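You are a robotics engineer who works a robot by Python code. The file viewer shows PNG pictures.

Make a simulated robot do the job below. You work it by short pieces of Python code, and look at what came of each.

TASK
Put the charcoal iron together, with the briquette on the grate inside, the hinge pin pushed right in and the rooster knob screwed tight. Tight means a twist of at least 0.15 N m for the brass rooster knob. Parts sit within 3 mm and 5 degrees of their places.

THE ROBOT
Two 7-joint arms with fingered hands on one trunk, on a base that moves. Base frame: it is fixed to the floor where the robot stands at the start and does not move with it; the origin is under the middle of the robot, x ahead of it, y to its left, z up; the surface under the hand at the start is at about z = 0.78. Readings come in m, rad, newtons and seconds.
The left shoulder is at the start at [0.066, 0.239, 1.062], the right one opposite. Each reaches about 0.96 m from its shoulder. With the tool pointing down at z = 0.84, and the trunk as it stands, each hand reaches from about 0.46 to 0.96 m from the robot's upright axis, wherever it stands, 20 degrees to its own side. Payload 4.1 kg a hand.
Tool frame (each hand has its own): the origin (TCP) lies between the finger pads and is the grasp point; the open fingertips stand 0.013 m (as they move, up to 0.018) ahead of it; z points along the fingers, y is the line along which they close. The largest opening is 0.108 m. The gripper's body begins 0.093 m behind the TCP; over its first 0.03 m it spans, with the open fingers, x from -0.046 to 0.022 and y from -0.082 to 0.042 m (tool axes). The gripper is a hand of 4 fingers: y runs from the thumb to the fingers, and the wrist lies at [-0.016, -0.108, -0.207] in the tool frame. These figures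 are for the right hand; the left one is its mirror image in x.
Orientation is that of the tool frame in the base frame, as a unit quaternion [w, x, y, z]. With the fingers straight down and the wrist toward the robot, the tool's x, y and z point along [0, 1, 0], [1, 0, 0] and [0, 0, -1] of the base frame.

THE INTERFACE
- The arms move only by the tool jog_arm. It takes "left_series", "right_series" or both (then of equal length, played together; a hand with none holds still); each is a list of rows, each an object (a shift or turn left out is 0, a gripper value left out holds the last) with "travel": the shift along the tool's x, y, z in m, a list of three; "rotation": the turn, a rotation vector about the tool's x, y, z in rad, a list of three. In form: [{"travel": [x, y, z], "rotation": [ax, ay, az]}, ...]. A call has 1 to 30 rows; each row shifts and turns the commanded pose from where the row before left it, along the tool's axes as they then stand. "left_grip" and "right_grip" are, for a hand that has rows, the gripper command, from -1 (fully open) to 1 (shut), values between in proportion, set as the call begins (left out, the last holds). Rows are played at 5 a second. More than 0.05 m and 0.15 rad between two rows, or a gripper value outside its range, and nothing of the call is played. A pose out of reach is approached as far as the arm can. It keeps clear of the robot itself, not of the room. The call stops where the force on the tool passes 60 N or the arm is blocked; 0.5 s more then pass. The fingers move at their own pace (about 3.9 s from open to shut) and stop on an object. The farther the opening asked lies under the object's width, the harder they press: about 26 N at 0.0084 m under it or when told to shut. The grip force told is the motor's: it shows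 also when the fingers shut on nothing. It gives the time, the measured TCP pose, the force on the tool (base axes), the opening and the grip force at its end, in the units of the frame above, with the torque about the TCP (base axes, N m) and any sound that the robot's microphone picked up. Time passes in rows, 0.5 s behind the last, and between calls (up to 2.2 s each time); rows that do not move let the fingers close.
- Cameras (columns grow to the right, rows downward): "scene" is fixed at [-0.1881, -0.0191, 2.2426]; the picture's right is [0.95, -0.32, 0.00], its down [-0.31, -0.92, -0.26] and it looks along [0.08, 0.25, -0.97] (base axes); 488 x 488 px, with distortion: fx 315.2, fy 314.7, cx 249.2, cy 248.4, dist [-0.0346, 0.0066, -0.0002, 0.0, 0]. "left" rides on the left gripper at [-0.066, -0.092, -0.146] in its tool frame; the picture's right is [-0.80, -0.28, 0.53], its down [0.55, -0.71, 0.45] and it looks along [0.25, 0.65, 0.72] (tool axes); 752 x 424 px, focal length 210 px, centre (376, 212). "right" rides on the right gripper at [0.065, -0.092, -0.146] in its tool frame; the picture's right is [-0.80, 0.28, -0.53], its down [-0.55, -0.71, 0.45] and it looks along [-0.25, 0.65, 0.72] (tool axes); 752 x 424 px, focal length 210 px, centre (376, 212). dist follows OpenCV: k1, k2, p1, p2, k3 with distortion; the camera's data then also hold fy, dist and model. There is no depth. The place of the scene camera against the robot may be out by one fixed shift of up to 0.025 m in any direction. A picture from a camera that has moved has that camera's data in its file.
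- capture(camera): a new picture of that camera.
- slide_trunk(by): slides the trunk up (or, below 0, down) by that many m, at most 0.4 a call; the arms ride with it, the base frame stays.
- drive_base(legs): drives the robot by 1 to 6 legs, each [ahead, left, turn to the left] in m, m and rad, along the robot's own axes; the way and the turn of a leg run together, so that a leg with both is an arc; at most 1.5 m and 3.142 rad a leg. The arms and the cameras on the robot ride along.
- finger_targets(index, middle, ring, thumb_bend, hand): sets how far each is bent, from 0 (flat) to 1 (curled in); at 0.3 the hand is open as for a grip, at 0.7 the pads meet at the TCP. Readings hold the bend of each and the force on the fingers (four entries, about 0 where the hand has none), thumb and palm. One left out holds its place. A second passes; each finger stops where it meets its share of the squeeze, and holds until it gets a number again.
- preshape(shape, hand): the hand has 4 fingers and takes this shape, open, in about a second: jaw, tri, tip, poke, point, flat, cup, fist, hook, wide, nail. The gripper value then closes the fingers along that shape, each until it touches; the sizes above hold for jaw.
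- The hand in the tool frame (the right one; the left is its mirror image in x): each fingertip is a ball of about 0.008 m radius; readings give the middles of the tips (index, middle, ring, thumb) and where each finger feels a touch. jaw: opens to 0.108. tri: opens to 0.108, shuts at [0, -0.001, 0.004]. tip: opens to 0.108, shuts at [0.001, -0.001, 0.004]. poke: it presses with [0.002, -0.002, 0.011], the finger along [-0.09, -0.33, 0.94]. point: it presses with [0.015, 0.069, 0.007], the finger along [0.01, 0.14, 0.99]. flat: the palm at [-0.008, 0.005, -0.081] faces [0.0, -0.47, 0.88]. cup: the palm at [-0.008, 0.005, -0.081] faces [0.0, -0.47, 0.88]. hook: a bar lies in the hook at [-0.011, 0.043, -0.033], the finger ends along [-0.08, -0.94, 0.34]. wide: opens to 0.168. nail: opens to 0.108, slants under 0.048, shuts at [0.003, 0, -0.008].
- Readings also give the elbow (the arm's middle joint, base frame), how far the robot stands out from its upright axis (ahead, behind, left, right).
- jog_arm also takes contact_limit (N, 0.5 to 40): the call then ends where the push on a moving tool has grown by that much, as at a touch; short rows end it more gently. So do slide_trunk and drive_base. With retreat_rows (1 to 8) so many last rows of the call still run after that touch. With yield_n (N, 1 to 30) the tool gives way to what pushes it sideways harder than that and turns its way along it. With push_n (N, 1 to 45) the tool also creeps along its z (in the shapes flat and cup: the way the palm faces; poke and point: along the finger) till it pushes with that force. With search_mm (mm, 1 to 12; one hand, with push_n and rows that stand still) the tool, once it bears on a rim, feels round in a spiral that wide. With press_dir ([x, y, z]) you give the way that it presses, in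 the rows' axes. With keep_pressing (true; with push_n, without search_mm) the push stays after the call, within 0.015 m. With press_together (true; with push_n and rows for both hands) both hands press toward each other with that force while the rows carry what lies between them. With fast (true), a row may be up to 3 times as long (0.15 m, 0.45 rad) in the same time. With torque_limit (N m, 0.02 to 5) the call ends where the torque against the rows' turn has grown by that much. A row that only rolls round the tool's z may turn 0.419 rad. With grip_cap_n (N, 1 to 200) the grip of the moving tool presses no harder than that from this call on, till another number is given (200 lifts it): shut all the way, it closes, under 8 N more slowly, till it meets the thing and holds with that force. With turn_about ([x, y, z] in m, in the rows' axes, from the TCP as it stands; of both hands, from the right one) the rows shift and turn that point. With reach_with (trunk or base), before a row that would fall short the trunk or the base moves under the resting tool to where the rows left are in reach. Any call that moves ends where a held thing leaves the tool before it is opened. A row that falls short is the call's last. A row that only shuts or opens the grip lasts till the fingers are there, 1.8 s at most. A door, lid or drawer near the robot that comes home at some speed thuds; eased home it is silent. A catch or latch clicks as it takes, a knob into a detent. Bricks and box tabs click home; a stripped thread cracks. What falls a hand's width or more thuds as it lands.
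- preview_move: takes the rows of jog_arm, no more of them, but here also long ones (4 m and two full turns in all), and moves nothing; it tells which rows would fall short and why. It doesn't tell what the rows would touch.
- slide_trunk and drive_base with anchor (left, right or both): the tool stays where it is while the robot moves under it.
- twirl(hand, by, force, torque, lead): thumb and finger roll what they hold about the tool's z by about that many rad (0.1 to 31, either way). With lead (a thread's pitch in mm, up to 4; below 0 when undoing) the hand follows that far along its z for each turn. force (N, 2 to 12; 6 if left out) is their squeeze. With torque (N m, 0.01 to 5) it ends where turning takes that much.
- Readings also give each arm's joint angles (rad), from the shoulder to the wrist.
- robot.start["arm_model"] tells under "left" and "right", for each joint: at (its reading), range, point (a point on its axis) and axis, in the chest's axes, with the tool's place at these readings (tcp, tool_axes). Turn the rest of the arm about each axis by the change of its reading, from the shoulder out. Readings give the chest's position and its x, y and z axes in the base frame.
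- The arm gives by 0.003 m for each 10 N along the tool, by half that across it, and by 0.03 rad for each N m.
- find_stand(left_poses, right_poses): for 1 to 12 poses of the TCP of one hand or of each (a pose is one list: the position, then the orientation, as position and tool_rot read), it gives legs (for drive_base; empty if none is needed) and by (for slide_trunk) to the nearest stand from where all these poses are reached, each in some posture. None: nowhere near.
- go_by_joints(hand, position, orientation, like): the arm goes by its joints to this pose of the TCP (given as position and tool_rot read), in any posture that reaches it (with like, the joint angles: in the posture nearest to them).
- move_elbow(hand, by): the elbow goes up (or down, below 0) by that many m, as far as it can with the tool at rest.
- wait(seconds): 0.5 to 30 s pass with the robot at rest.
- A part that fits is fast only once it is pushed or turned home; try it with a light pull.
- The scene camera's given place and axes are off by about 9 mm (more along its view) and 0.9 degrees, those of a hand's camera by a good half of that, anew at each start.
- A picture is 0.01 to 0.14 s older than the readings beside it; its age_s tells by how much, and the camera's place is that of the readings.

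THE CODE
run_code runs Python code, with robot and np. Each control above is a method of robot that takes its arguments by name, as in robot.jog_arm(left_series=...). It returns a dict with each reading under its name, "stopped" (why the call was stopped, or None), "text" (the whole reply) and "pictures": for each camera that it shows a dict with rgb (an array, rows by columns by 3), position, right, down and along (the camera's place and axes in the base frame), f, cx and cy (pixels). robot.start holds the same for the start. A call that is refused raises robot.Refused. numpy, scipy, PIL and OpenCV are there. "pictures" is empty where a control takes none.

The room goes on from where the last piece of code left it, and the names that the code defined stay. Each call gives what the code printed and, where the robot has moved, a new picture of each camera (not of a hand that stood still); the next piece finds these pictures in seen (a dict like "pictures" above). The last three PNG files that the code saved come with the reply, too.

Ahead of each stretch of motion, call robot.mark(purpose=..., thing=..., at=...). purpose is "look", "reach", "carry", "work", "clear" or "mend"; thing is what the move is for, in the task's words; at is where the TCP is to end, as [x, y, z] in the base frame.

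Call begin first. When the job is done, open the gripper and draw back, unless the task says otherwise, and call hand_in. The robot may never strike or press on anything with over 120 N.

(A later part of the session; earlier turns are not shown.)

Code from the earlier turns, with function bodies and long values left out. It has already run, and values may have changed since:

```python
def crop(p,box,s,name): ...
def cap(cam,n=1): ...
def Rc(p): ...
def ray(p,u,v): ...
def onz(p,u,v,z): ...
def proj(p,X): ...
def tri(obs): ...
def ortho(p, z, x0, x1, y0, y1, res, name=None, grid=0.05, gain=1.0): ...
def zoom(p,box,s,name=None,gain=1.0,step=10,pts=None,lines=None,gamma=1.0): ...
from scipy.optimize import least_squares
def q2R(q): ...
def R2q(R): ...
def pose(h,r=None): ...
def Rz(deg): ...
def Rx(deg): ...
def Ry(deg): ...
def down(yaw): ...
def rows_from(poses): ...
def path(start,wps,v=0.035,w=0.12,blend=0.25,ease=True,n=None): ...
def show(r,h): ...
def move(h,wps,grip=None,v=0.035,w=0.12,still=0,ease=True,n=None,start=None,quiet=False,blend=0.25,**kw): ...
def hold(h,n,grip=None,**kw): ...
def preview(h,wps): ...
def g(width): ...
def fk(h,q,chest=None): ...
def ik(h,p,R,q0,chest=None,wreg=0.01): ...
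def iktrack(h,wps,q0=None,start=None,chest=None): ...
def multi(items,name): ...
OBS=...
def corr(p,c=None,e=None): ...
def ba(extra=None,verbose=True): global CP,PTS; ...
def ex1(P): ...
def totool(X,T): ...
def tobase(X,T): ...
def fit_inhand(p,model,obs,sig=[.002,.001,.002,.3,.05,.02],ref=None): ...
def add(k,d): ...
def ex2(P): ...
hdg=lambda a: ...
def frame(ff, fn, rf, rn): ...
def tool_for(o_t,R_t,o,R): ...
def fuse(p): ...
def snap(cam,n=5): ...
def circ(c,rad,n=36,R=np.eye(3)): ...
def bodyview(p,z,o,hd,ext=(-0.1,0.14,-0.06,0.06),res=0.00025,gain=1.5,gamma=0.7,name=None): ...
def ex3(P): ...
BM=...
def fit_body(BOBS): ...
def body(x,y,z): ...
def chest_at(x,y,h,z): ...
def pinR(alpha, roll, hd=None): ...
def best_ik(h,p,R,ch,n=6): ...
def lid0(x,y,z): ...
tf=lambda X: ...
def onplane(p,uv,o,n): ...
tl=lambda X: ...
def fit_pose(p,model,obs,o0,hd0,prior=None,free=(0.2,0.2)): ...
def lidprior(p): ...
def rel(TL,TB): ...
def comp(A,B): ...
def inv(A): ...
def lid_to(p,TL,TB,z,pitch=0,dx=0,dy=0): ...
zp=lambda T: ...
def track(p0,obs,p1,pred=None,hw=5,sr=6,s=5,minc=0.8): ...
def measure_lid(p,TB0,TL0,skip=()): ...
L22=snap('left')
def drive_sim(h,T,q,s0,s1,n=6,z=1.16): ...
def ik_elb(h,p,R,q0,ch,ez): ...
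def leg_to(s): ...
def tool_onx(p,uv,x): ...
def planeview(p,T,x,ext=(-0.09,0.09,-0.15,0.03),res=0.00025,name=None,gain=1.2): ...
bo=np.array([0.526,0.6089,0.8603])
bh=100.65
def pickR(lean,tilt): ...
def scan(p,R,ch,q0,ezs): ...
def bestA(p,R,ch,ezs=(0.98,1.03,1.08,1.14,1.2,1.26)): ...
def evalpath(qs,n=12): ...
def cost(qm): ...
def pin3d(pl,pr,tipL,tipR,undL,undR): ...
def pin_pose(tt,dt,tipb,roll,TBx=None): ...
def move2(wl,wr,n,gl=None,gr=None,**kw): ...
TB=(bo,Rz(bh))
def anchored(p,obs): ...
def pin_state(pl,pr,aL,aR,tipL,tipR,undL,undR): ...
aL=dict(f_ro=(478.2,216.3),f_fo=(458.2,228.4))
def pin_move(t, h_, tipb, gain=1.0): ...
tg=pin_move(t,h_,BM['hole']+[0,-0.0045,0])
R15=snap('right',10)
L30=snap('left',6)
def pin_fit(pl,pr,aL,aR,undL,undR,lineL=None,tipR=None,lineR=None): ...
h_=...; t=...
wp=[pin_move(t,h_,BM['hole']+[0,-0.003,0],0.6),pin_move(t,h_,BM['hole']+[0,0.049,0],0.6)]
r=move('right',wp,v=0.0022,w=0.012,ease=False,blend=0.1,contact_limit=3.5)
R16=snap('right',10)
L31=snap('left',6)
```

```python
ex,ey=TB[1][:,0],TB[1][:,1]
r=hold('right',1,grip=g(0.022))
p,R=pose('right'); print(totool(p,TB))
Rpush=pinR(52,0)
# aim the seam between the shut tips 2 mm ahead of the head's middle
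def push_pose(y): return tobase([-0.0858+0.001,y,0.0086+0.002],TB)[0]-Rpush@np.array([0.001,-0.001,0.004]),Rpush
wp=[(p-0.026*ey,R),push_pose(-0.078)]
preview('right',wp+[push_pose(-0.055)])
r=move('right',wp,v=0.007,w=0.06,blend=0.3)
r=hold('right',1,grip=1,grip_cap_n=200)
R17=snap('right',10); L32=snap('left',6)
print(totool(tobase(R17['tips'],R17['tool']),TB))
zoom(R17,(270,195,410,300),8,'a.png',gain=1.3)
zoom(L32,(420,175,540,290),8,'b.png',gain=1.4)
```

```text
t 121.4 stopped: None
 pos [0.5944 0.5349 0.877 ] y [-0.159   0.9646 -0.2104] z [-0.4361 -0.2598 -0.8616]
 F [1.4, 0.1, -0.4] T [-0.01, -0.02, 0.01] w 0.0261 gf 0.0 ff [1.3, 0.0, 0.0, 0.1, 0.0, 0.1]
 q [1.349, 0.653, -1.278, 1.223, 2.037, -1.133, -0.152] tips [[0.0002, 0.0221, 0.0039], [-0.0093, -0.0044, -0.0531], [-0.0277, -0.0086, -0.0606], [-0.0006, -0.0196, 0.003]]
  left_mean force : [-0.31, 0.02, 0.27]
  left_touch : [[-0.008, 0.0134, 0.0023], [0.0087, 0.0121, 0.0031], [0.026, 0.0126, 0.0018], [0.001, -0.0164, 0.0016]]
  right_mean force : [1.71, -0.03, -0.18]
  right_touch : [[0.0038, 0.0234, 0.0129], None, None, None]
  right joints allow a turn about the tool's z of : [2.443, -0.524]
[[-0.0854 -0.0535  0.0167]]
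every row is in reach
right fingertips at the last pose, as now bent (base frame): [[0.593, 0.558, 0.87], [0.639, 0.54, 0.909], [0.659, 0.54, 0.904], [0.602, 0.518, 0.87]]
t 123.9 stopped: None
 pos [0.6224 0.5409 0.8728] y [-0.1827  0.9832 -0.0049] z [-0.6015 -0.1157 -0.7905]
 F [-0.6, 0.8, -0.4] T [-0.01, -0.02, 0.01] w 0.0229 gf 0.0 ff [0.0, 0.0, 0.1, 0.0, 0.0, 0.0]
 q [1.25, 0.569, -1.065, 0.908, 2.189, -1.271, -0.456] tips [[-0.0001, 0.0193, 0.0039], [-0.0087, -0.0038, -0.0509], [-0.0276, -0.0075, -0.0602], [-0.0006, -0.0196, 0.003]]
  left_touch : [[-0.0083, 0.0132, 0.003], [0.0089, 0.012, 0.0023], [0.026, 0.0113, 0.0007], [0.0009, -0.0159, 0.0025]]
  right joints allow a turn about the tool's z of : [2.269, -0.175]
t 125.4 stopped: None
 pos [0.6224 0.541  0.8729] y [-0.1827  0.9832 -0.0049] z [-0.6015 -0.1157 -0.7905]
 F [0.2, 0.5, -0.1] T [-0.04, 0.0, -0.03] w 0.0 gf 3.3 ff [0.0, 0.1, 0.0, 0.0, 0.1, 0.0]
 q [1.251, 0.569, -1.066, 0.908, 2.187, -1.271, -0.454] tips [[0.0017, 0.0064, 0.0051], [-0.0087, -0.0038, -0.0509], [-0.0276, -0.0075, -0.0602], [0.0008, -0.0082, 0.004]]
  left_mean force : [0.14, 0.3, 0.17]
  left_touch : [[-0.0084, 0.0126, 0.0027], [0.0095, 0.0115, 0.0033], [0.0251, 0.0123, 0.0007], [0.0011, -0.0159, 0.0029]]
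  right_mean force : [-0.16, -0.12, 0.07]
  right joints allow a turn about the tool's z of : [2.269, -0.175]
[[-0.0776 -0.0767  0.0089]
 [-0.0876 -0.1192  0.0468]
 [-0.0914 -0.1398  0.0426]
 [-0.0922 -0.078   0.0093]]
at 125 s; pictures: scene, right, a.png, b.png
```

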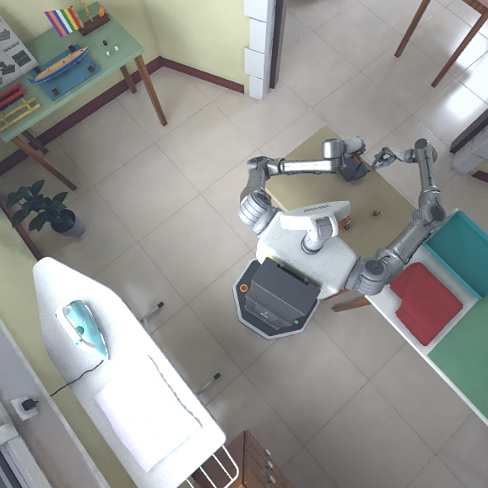

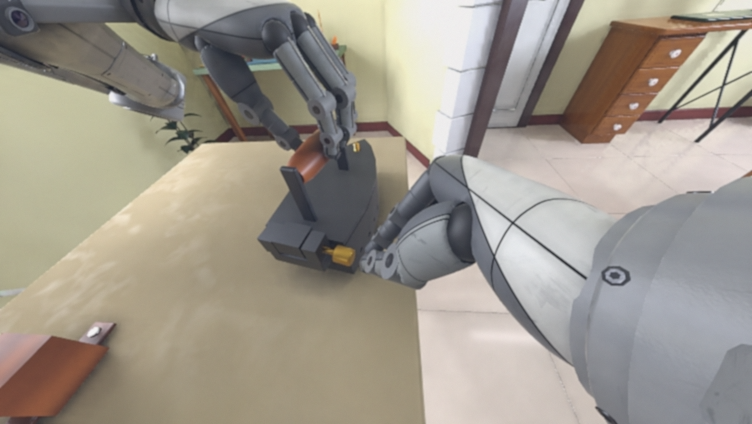

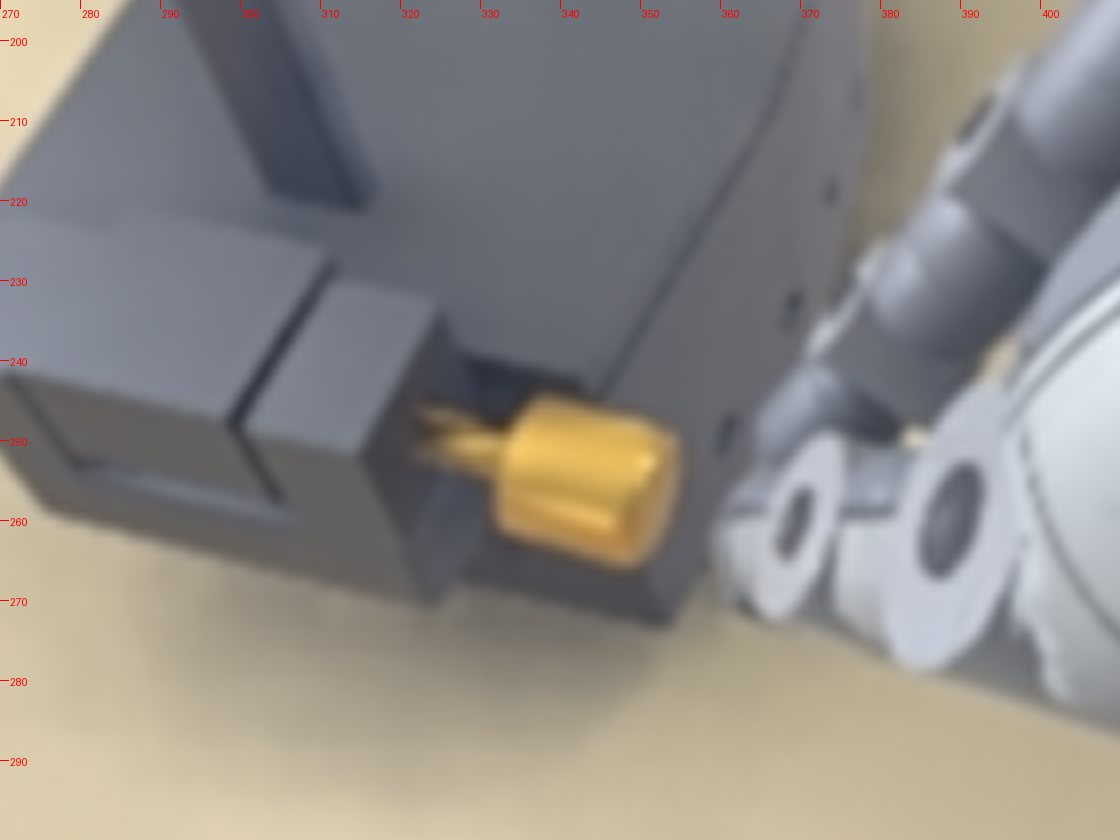

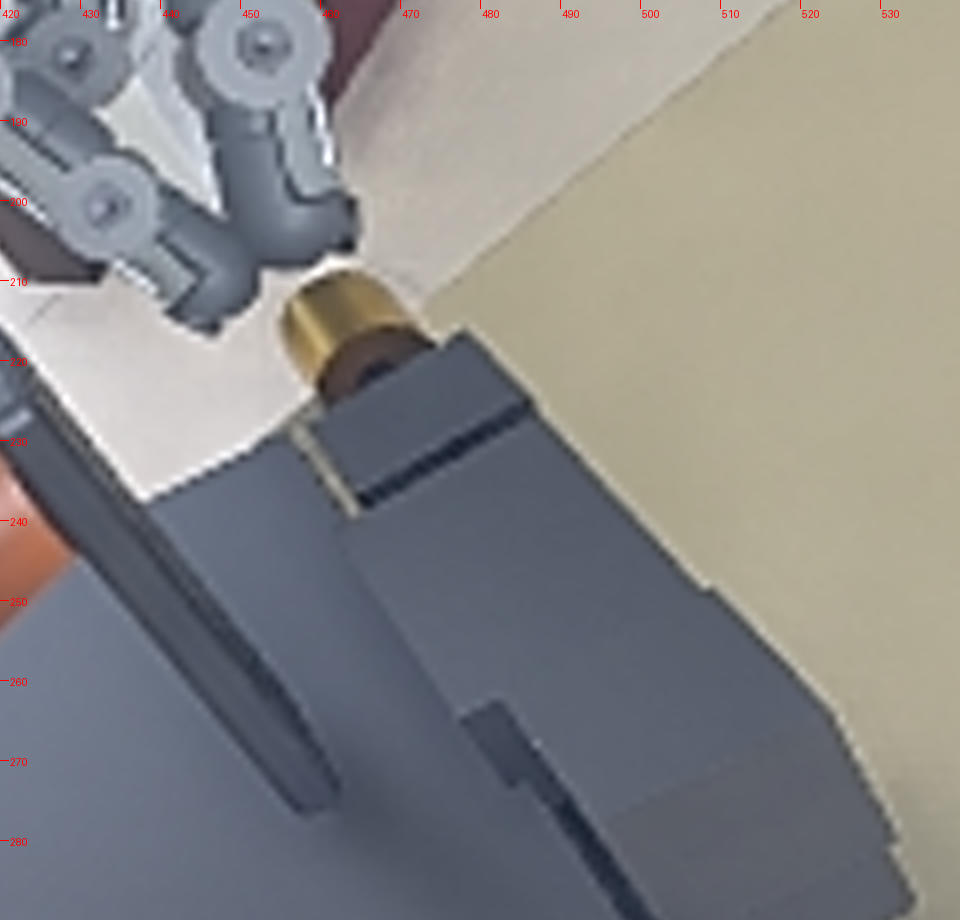

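```python
pl_t=pose('left')
r=hold('left',5,grip=1,grip_cap_n=200,push_n=15,press_dir=[float(v) for v in pl_t[1].T@[0,0,-1]],keep_pressing=True)
p,R=pose('right')
d=0.0025*ex+np.array([0,0,0.001])
r=move('right',[(p+d+0.005*ey,R),(p+d+0.029*ey,R)],v=0.0015,ease=False,contact_limit=14); show(r,'left')
R18=snap('right',10); L33=snap('left',6)
print(totool(tobase(R18['tips'],R18['tool']),TB))
zoom(R18,(270,195,410,300),8,'a.png',gain=1.3)
zoom(L33,(420,175,540,290),8,'b.png',gain=1.4)
```

```text
t 126.9 stopped: None
 pos [0.5267 0.6054 0.9218] y [0.9198 0.1661 0.3554] z [ 0.3484  0.0706 -0.9347]
 F [-2.8, 0.6, 15.0] T [0.14, -0.01, -0.17] w 0.0236 gf 25.8 ff [13.4, 8.3, 4.5, 0.0, 23.5, 0.1]
 q [0.705, 0.532, -0.745, 2.009, 0.342, -1.182, 0.677] tips [[-0.0079, 0.0181, 0.004], [0.0103, 0.0179, 0.0042], [0.0271, 0.0178, -0.0002], [0.0007, -0.0204, 0.0021]]
  left_mean force : [-1.65, 1.6, 12.09]
  left_still pressing with : 15
  left_touch : [[-0.0068, 0.0137, 0.0031], [0.0098, 0.0123, 0.0034], [0.026, 0.0127, -0.0001], [0.0005, -0.0147, 0.0011]]
  right_mean force : [-0.21, -0.04, -0.05]
  left joints allow a turn about the tool's z of : [4.014, -1.571]
t 131.5 stopped: None
 pos [0.5958 0.5381 0.8757] y [-0.1808  0.9835  0.0009] z [-0.6036 -0.1102 -0.7896]
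 F [9.9, 2.5, -1.1] T [-0.02, -0.03, 0.01] w 0.0 gf 26.1 ff [6.2, 0.0, 0.0, 0.0, 9.8, 0.0]
 q [1.234, 0.637, -1.11, 1.094, 2.203, -1.169, -0.37] tips [[0.0023, 0.0035, 0.0035], [-0.0093, -0.0035, -0.0508], [-0.0272, -0.0076, -0.0601], [0.0009, -0.0093, 0.0034]]
  left_still pressing with : 15
  left_touch : [[-0.009, 0.0137, 0.0036], [0.0103, 0.0138, 0.0039], [0.0252, 0.0132, 0.0001], [0.0008, -0.0154, 0.0026]]
  right_touch : [[0.0039, -0.0007, 0.0056], None, None, [0.0041, -0.0059, 0.0072]]
  right joints allow a turn about the tool's z of : [2.443, -0.349]
t 131.5 stopped: None
 pos [0.5269 0.6057 0.9217] y [0.9216 0.1656 0.351 ] z [ 0.3448  0.0658 -0.9364]
 F [-5.3, 0.4, 15.4] T [0.1, 0.03, -0.15] w 0.0232 gf 25.9 ff [12.2, 8.3, 4.1, 0.1, 24.2, 0.1]
 q [0.705, 0.532, -0.744, 2.014, 0.344, -1.187, 0.679] tips [[-0.0095, 0.0173, 0.0041], [0.0103, 0.0179, 0.0042], [0.0269, 0.0181, -0.0008], [0.0007, -0.0204, 0.0021]]
  left_still pressing with : 15
  left_touch : [[-0.009, 0.0137, 0.0036], [0.0103, 0.0138, 0.0039], [0.0252, 0.0132, 0.0001], [0.0008, -0.0154, 0.0026]]
  right_touch : [[0.0039, -0.0007, 0.0056], None, None, [0.0041, -0.0059, 0.0072]]
  right joints allow a turn about the tool's z of : [2.443, -0.349]
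[[-0.0788 -0.0508  0.0136]
 [-0.086  -0.0933  0.0494]
 [-0.0901 -0.1131  0.0458]
 [-0.0916 -0.052   0.0128]]
at 132 s; pictures: scene, right, a.png, b.png
```

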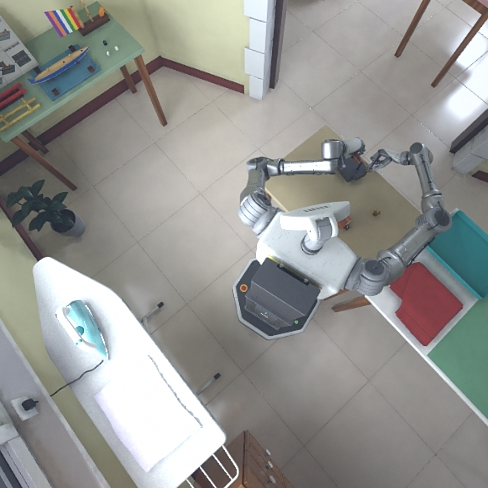

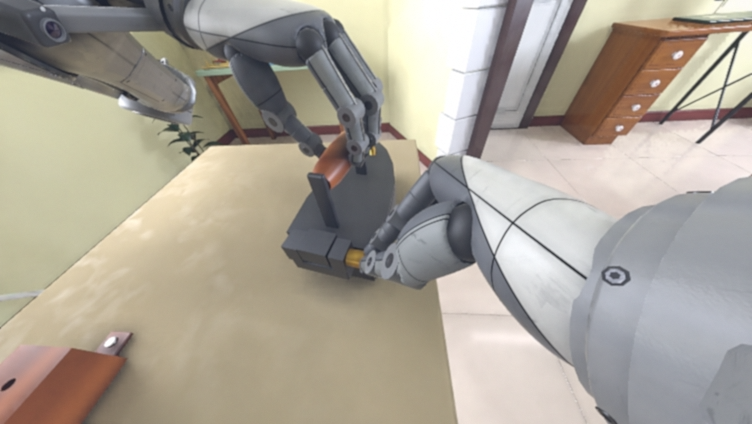

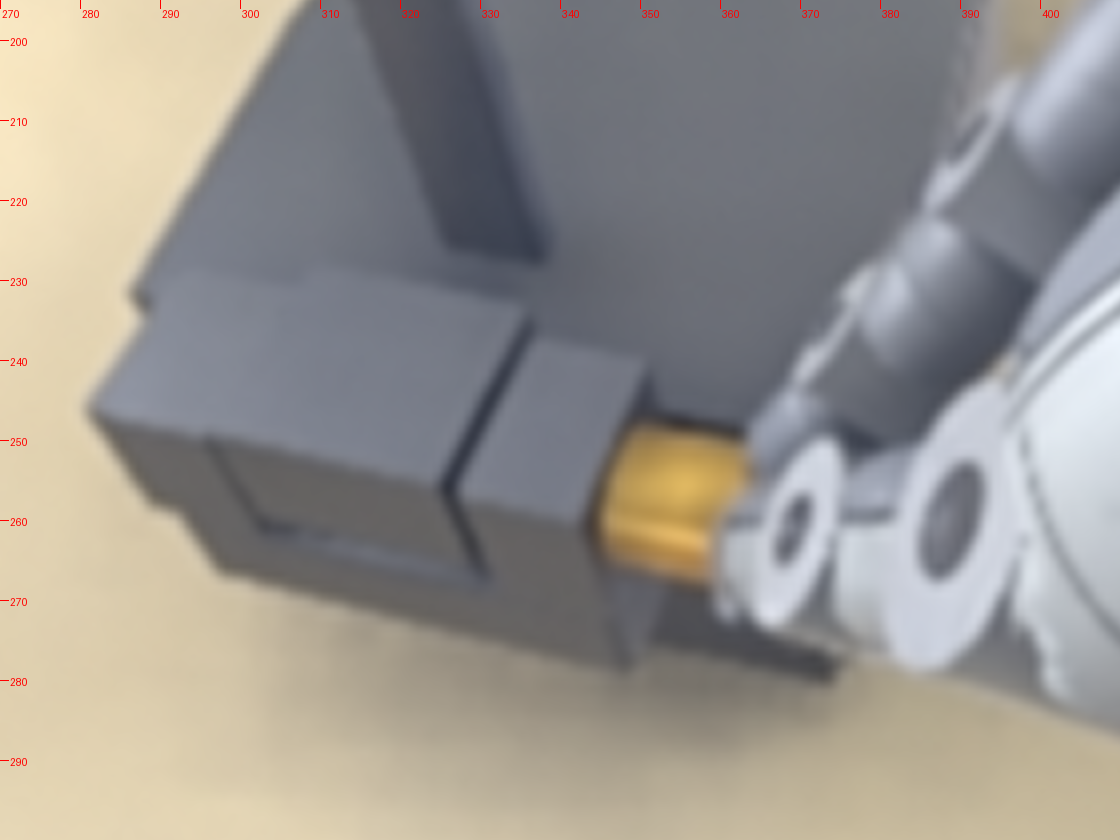

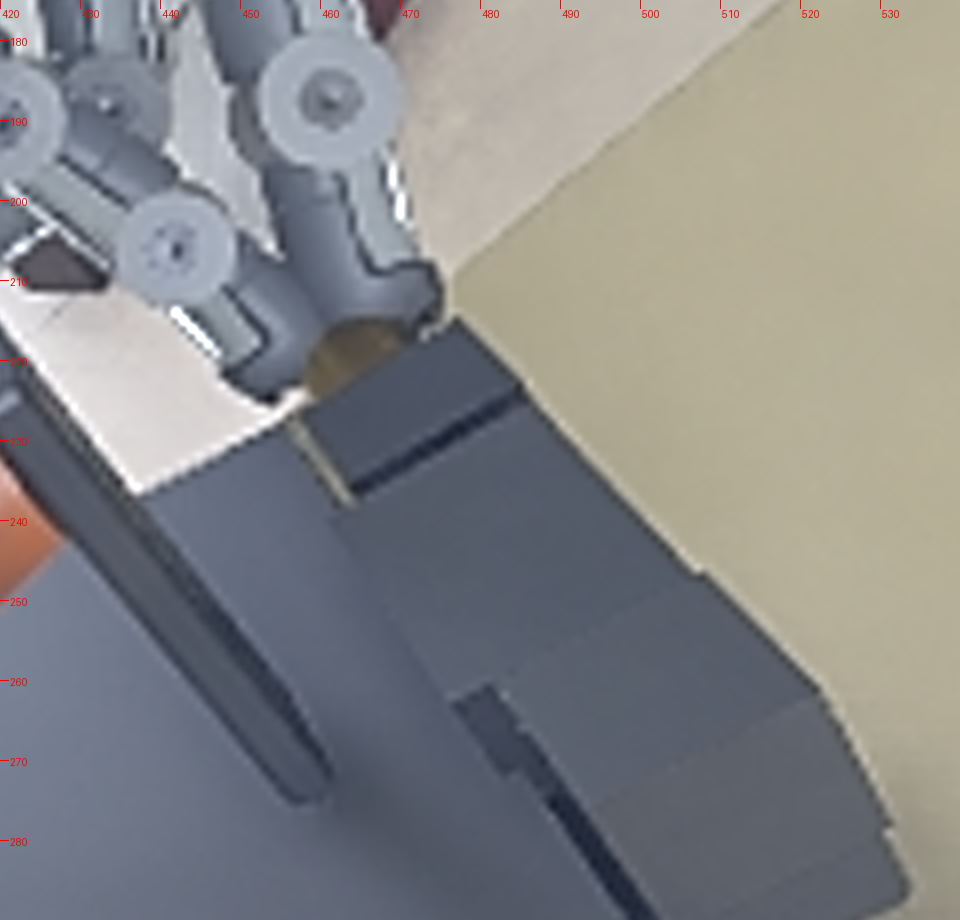

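```python
p,R=pose('right')
r=move('right',[(p+0.0035*ey,R)],v=0.0007,ease=False,still=2,contact_limit=9); show(r,'left'); print(r['text'][-300:])
R19=snap('right',10); L34=snap('left',6)
RH=pinR(0,0)
def headlines(y0): return [circ(tobase([-.0858,y0,.0086],TB)[0],0.008,R=RH),circ(tobase([-.0858,y0-0.0155,.0086],TB)[0],0.008,R=RH)]
multi([(R18,(320,225,385,285),9,dict(gain=1.3)),(R19,(320,225,385,285),9,dict(gain=1.3))],'a.png')
multi([(L33,(440,195,500,255),9,dict(gain=1.5)),(L34,(440,195,500,255),9,dict(gain=1.5))],'b.png')
```

```text
t 133.6 stopped: None
 pos [0.594  0.5372 0.8769] y [-0.1814  0.9834 -0.001 ] z [-0.6034 -0.1121 -0.7895]
 F [11.6, 1.3, 0.3] T [0.04, -0.02, 0.07] w 0.0 gf 26.0 ff [5.4, 0.0, 0.0, 0.1, 10.5, 0.0]
 q [1.234, 0.641, -1.112, 1.108, 2.201, -1.162, -0.363] tips [[0.0023, 0.0035, 0.0035], [-0.0093, -0.0035, -0.0508], [-0.0272, -0.0076, -0.0601], [0.0016, -0.0097, 0.0035]]
  left_mean force : [-5.8, 0.85, 14.5]
  left_still pressing with : 15
  left_touch : [[-0.0091, 0.0128, 0.0026], [0.0104, 0.0121, 0.0029], [0.0264, 0.0131, -0.0001], [-0.0003, -0.0153, 0.002]]
  right_mean force : [11.48, 1.58, -0.36]
  right_touch : [[0.0033, -0.001, 0.0073], None, None, [0.0042, -0.0075, 0.0082]]
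  right joints allow a turn about the tool's z of : [2.443, -0.349]
t 133.6 stopped: None
 pos [0.5266 0.6053 0.9215] y [0.9213 0.1665 0.3514] z [ 0.3447  0.0689 -0.9362]
 F [-5.3, 0.8, 15.2] T [0.12, 0.06, -0.1] w 0.0231 gf 26.1 ff [12.0, 8.1, 3.7, 0.0, 24.4, 0.1]
 q [0.705, 0.534, -0.744, 2.014, 0.344, -1.189, 0.677] tips [[-0.0095, 0.0173, 0.0041], [0.0103, 0.0179, 0.0042], [0.0274, 0.0167, -0.0001], [0.0007, -0.0204, 0.0021]]
  left_mean force : [-5.8, 0.85, 14.5]
  left_still pressing with : 15
  left_touch : [[-0.0091, 0.0128, 0.0026], [0.0104, 0.0121, 0.0029], [0.0264, 0.0131, -0.0001], [-0.0003, -0.0153, 0.002]]
  right_mean force : [11.48, 1.58, -0.36]
  right_touch : [[0.0033, -0.001, 0.0073], None, None, [0.0042, -0.0075, 0.0082]]
  right joints allow a turn about the tool's z of : [2.443, -0.349]
rn about the tool's z of: [2.443, -0.349]
trunk travel left (down, up): [-0.669, 0.271]
robot x, y, heading: [0.0303, 0.148, 0.688]
stands out: [0.804, 0.289, 0.461, 0.441]
chest position: [0.0359, 0.1482, 1.1598]
chest axes: [[0.7717, 0.636, -0.004], [-0.636, 0.7717, 0.0004], [0.0034, 0.0023, 1.0]]
at 134 s; pictures: scene, a.png, b.png
```

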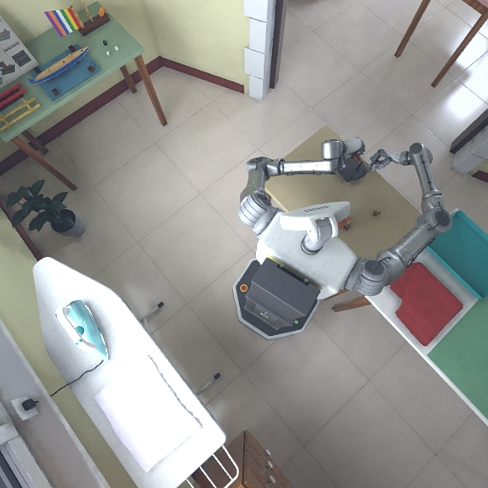

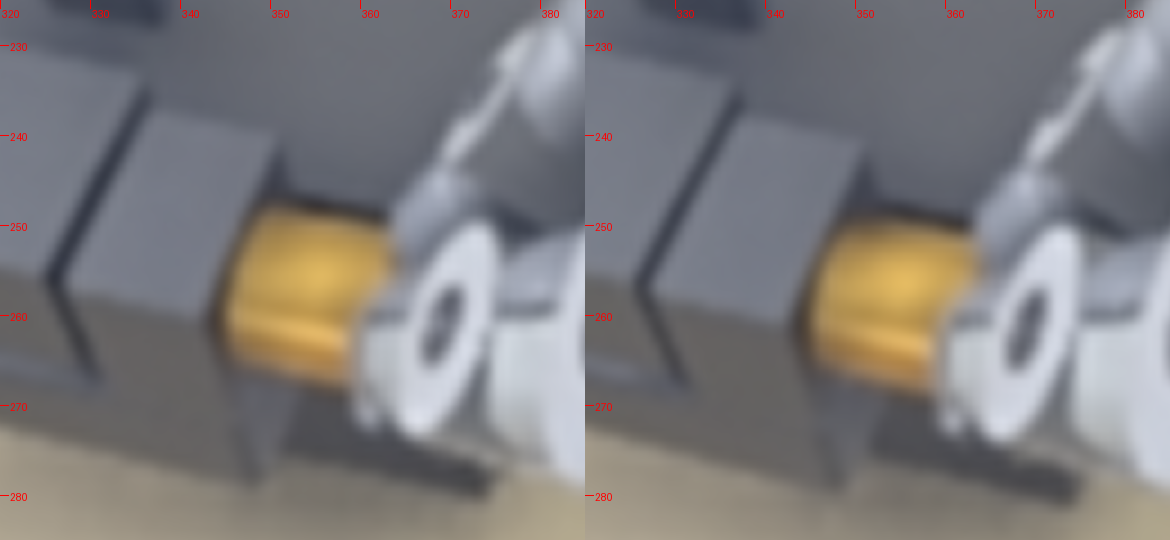

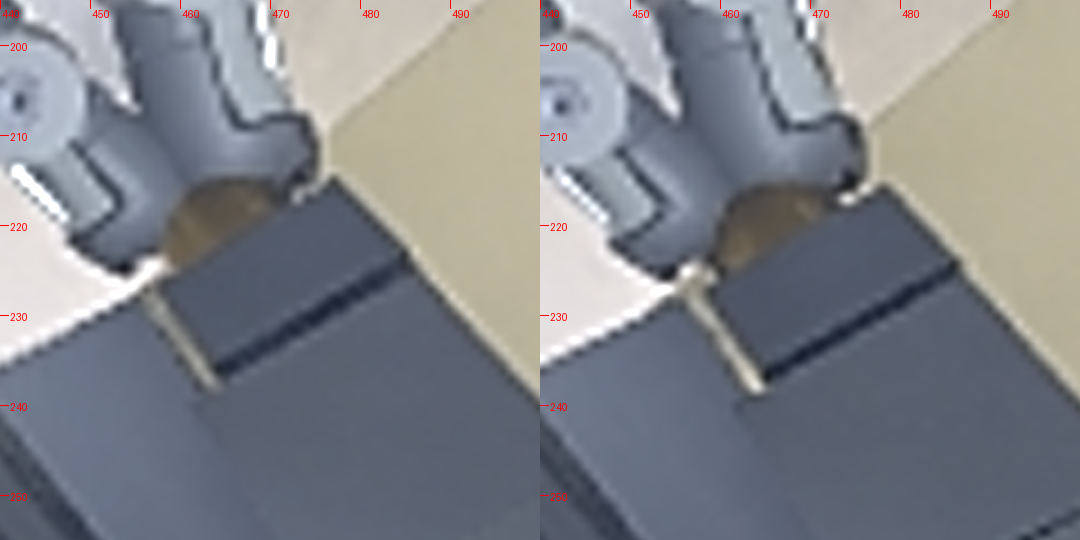

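```python
cr_=anchored(R19,dict(f_ro=(343,261.3),f_fo=(351.2,240.6))); cl=anchored(L34,dict(f_ro=(478.3,215.2),f_fo=(458.2,227.2)))
edge=[tobase([BM['f_ro'],BM['f_fo']],TB)]
multi([(cr_,(330,232,375,277),13,dict(gain=1.3,lines=headlines(-0.030)+edge)),(cl,(445,200,490,245),13,dict(gain=1.5,lines=headlines(-0.030)+edge))],'a.png')
```

```text
right anchor px [[-0.3, 0.4], [-0.7, -0.6]]
left anchor px [[2.5, 1.2], [2.2, 1.1]]
at 134 s; pictures: a.png
```

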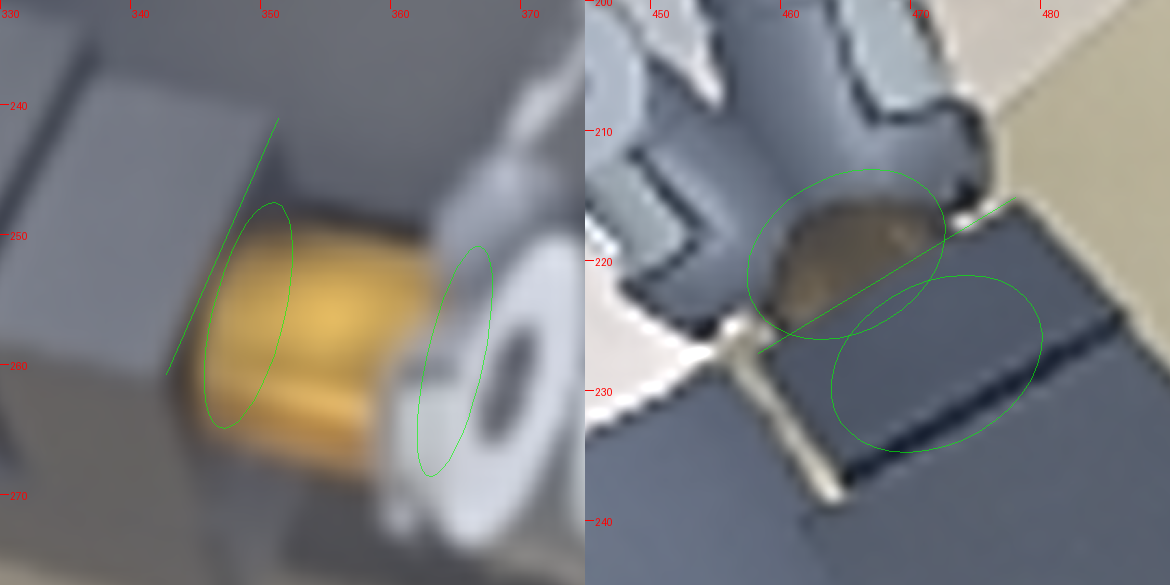

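```python
ob22={k[2:]:OBS[k]['L22'] for k in OBS if k[:2]=='i_' and k[2:] in BM and k!='i_n_fo'}
TB=fit_pose(L34,BM,track(L22,ob22,L34,sr=8),bo,bh,zp,free=(0.002,0.002)); bo=TB[0]; bh=hdg(TB[1][:,0]); ex,ey=TB[1][:,0],TB[1][:,1]
print(totool(tobase(R19['tips'],R19['tool']),TB))
Rpl=pinR(52,-38)
def pull_pose(y): return tobase([-0.086,y,0.0078],TB)[0]-Rpl@np.array([0.0005,-0.0005,0.005]),Rpl
p,R=pose('right')
wp=[(p-0.009*ey,R),pull_pose(-0.060),pull_pose(-0.042)]
pr=preview('right',wp)
if 'every row' in pr['text']:
    r=move('right',wp[:1],v=0.004,ease=False,quiet=True)
    r=move('right',wp[1:],grip=g(0.022),v=0.003,w=0.07,blend=0.3,contact_limit=4); print(r['right_elbow'])
    R20=snap('right',10); L35=snap('left',6); print(totool(tobase(R20['tips'],R20['tool']),TB))
    multi([(R20,(315,215,405,300),7,dict(gain=1.3)),(L35,(430,180,520,260),7,dict(gain=1.5))],'a.png')
```

```text
lost f_ro 0.69
o [0.5244 0.6081 0.8604] ypr [99.89 -0.04 -0.05] sd mm [0.2 0.2 0.4] [0.15 0.11 0.11] res [ 0.   0.   0.2 -0.1  0.1  0.1  0.1 -0.2  0.   0.4 -0.3 -0.1]
[[-0.0788 -0.0515  0.0145]
 [-0.0853 -0.0941  0.0502]
 [-0.0892 -0.114   0.0466]
 [-0.092  -0.0522  0.0141]]
every row is in reach
right fingertips at the last pose, as now bent (base frame): [[0.575, 0.533, 0.869], [0.621, 0.512, 0.894], [0.641, 0.516, 0.889], [0.577, 0.523, 0.861]]
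t 139.5 stopped: None
 pos [0.5838 0.5316 0.8718] y [-0.1374  0.7791  0.6116] z [-0.686   0.3706 -0.6262]
 F [0.5, -0.1, 0.1] T [0.02, -0.01, 0.02] w 0.0198 gf 0.1 ff [0.0, 0.0, 0.0, 0.1, 0.0, 0.0]
 q [0.901, 0.642, -0.735, 1.152, 2.435, -1.087, -0.963] tips [[0.0002, 0.0182, 0.0046], [-0.0093, -0.0035, -0.0508], [-0.0272, -0.0076, -0.0601], [-0.0006, -0.019, 0.0031]]
  left_still pressing with : 15
  left_touch : [[-0.0093, 0.0131, 0.0029], [0.0082, 0.0132, 0.0032], [0.0262, 0.0131, 0.0004], [-0.0003, -0.0155, 0.0013]]
  right joints allow a turn about the tool's z of : [3.491, -0.524]
[0.5876, 0.0831, 1.0]
[[-0.069  -0.0425  0.0191]
 [-0.1093 -0.0839  0.036 ]
 [-0.1103 -0.1038  0.0307]
 [-0.0989 -0.0441 -0.0031]]
at 139 s; pictures: scene, right, a.png
```

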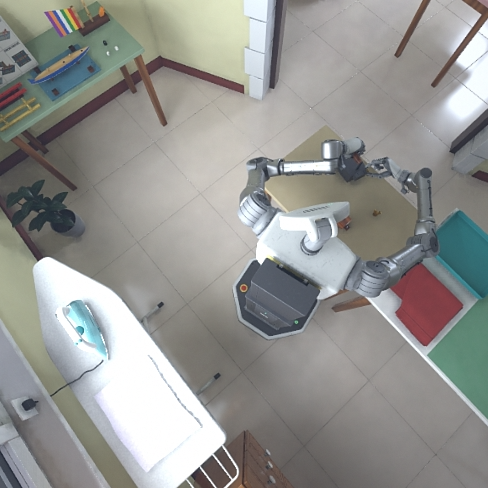

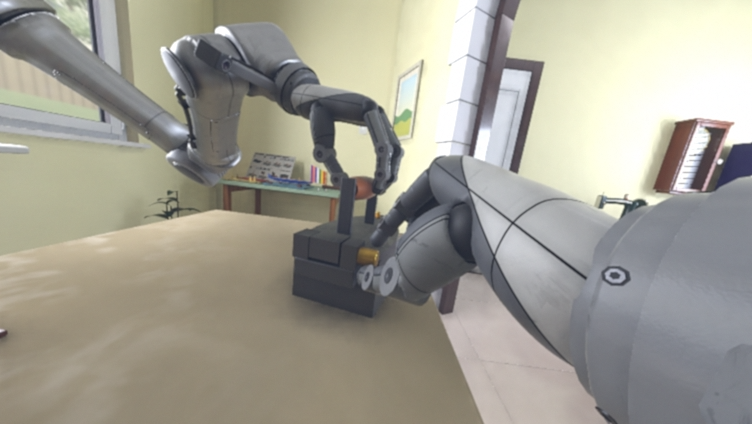

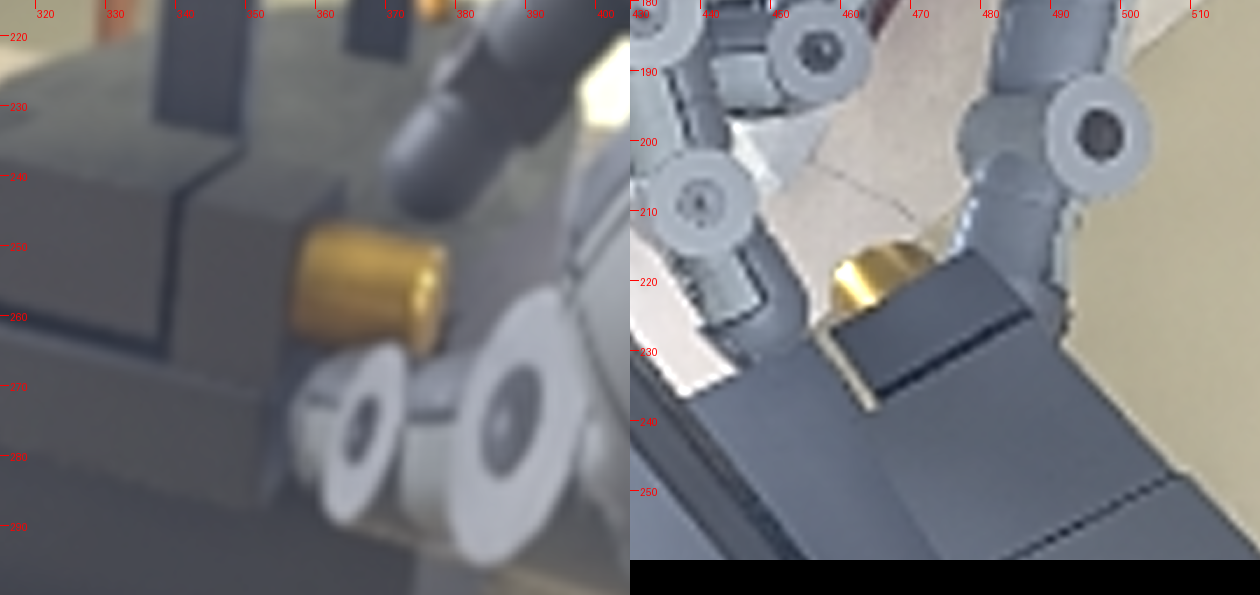

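```python
p,R=pose('right')
r=move('right',[(p+0.0025*ey-0.001*ex,R)],n=2,contact_limit=3,quiet=True)
r=hold('right',2,grip=1,grip_cap_n=9)
R21=snap('right',10)
p,R=pose('right')
r=move('right',[(p-0.0025*ey,R)],v=0.0005,ease=False,still=2,contact_limit=3)
R22=snap('right',10); L36=snap('left',6)
multi([(R21,(330,225,395,290),9,dict(gain=1.3)),(R22,(330,225,395,290),9,dict(gain=1.3))],'a.png')
```

```text
t 141.9 stopped: None
 pos [0.5824 0.5293 0.8718] y [-0.1391  0.7785  0.6121] z [-0.6863  0.3698 -0.6263]
 F [0.4, -0.1, 0.0] T [-0.01, -0.02, -0.01] w 0.0092 gf 9.2 ff [8.4, 0.0, 0.1, 0.0, 9.4, 0.0]
 q [0.895, 0.649, -0.737, 1.171, 2.435, -1.08, -0.958] tips [[0.0015, 0.0114, 0.0051], [-0.009, -0.004, -0.0584], [-0.0266, -0.0066, -0.067], [-0.0003, -0.0138, 0.0029]]
  left_mean force : [-2.27, 1.76, 15.06]
  left_still pressing with : 15
  left_touch : [[-0.0087, 0.0135, 0.0028], [0.0086, 0.0131, 0.0034], [0.0257, 0.0128, -0.002], [0.0002, -0.0154, 0.0013]]
  right_mean force : [0.38, -0.26, -0.05]
  right_touch : [[0.0003, 0.0073, 0.005], None, None, [0.0005, -0.008, 0.0042]]
  right joints allow a turn about the tool's z of : [3.491, -0.524]
t 144.0 stopped: None
 pos [0.5847 0.5295 0.8714] y [-0.1391  0.7785  0.6121] z [-0.6863  0.3698 -0.6263]
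 F [0.5, -0.5, 0.8] T [0.0, -0.01, 0.01] w 0.0086 gf 9.4 ff [8.6, 0.0, 0.0, 0.0, 9.3, 0.0]
 q [0.897, 0.648, -0.733, 1.159, 2.433, -1.087, -0.96] tips [[0.0015, 0.0114, 0.0051], [-0.0093, -0.0033, -0.063], [-0.0268, -0.0049, -0.0711], [-0.0003, -0.0138, 0.0029]]
  left_mean force : [-2.12, 1.24, 15.06]
  left_still pressing with : 15
  left_touch : [[-0.0085, 0.0132, 0.0025], [0.0076, 0.0134, 0.0034], [0.0264, 0.0137, -0.001], [0.0002, -0.0152, 0.0013]]
  right_mean force : [0.0, -0.23, 0.31]
  right_touch : [[0.0002, 0.0074, 0.005], None, None, [0.0003, -0.008, 0.0039]]
  right joints allow a turn about the tool's z of : [3.491, -0.524]
at 144 s; pictures: scene, right, a.png
```

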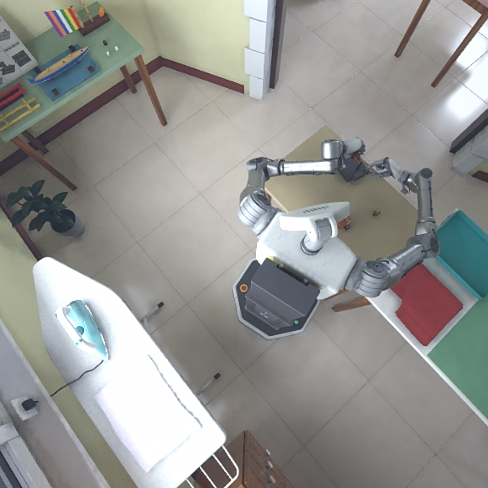

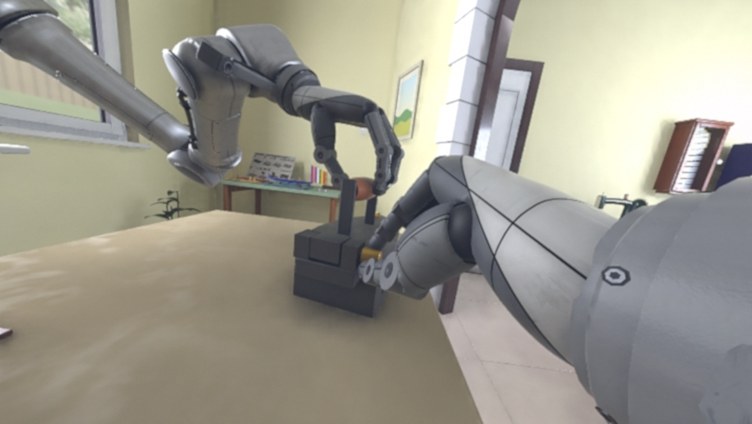

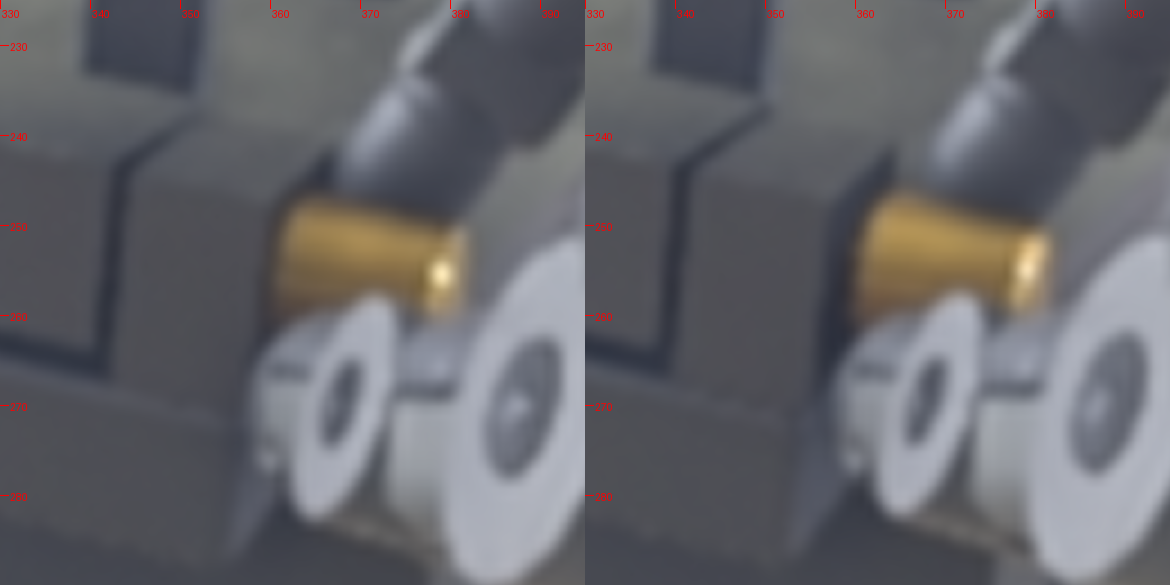

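```python
cr_=corr(R22); cl=anchored(L36,track(L34,dict(f_ro=(478.3,215.2),f_fo=(458.2,227.2)),L36,hw=3,minc=0.3))
lug=[tobase([[-.0967,-.030,.0186],[-.0757,-.030,.0186],[-.0757,-.016,.0186],[-.0967,-.016,.0186],[-.0967,-.030,.0186],[-.0967,-.030,-.0134]],TB)]
multi([(cr_,(330,230,390,290),10,dict(gain=1.6,lines=headlines(-0.0325)+lug)),(corr(L36),(440,195,500,255),10,dict(gain=1.5,lines=headlines(-0.0325)+lug))],'a.png')
```

```text
left anchor px [[-0.3, -1.0], [-0.6, -2.2]]
at 144 s; pictures: a.png
```

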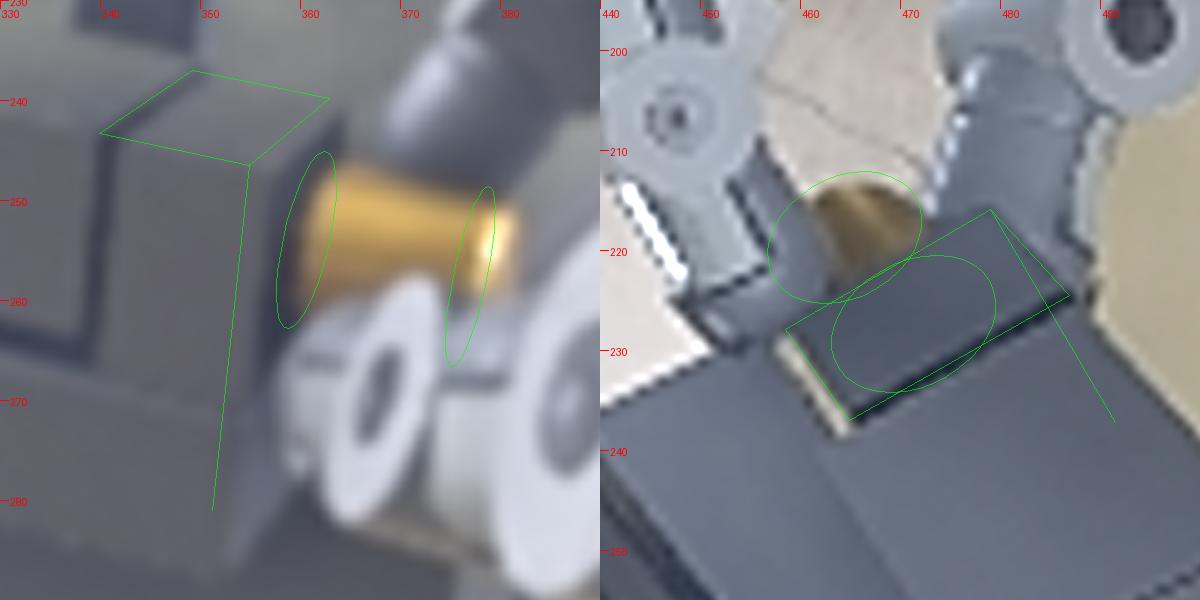

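```python
p,R=pose('right')
r=move('right',[(p+0.001*ey+[0,0,0.0006],R),(p+0.009*ey+[0,0,0.0006],R)],v=0.0007,ease=False,grip=1,grip_cap_n=18,contact_limit=11); print(r['text'][-300:])
R23=snap('right',10); L37=snap('left',6)
multi([(R21,(330,225,395,290),9,dict(gain=1.5)),(R23,(330,225,395,290),9,dict(gain=1.5))],'a.png')
```

```text
t 147.3 stopped: None
 pos [0.5811 0.5287 0.8724] y [-0.1353  0.7794  0.6118] z [-0.6808  0.3755 -0.6289]
 F [10.1, 3.0, 0.6] T [-0.03, -0.01, -0.04] w 0.008 gf 17.9 ff [16.9, 0.1, 0.1, 0.1, 19.2, 0.1]
 q [0.885, 0.66, -0.735, 1.203, 2.428, -1.059, -0.946] tips [[0.0013, 0.0116, 0.0038], [-0.0093, -0.0033, -0.063], [-0.0268, -0.0049, -0.0711], [0.0001, -0.0131, 0.0028]]
  left_still pressing with : 15
  left_touch : [[-0.0079, 0.0138, 0.0027], [0.0078, 0.0129, 0.0033], [0.0254, 0.0134, -0.0006], [-0.0005, -0.015, 0.0007]]
  right_touch : [[0.0001, 0.0069, 0.0049], None, None, [0.0004, -0.0086, 0.0047]]
  right joints allow a turn about the tool's z of : [3.491, -0.698]
rn about the tool's z of: [3.491, -0.698]
trunk travel left (down, up): [-0.669, 0.271]
robot x, y, heading: [0.0303, 0.148, 0.688]
stands out: [0.749, 0.289, 0.46, 0.495]
chest position: [0.035, 0.1493, 1.1612]
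chest axes: [[0.7717, 0.6359, -0.0038], [-0.6359, 0.7717, 0.0005], [0.0032, 0.002, 1.0]]
at 147 s; pictures: scene, right, a.png
```

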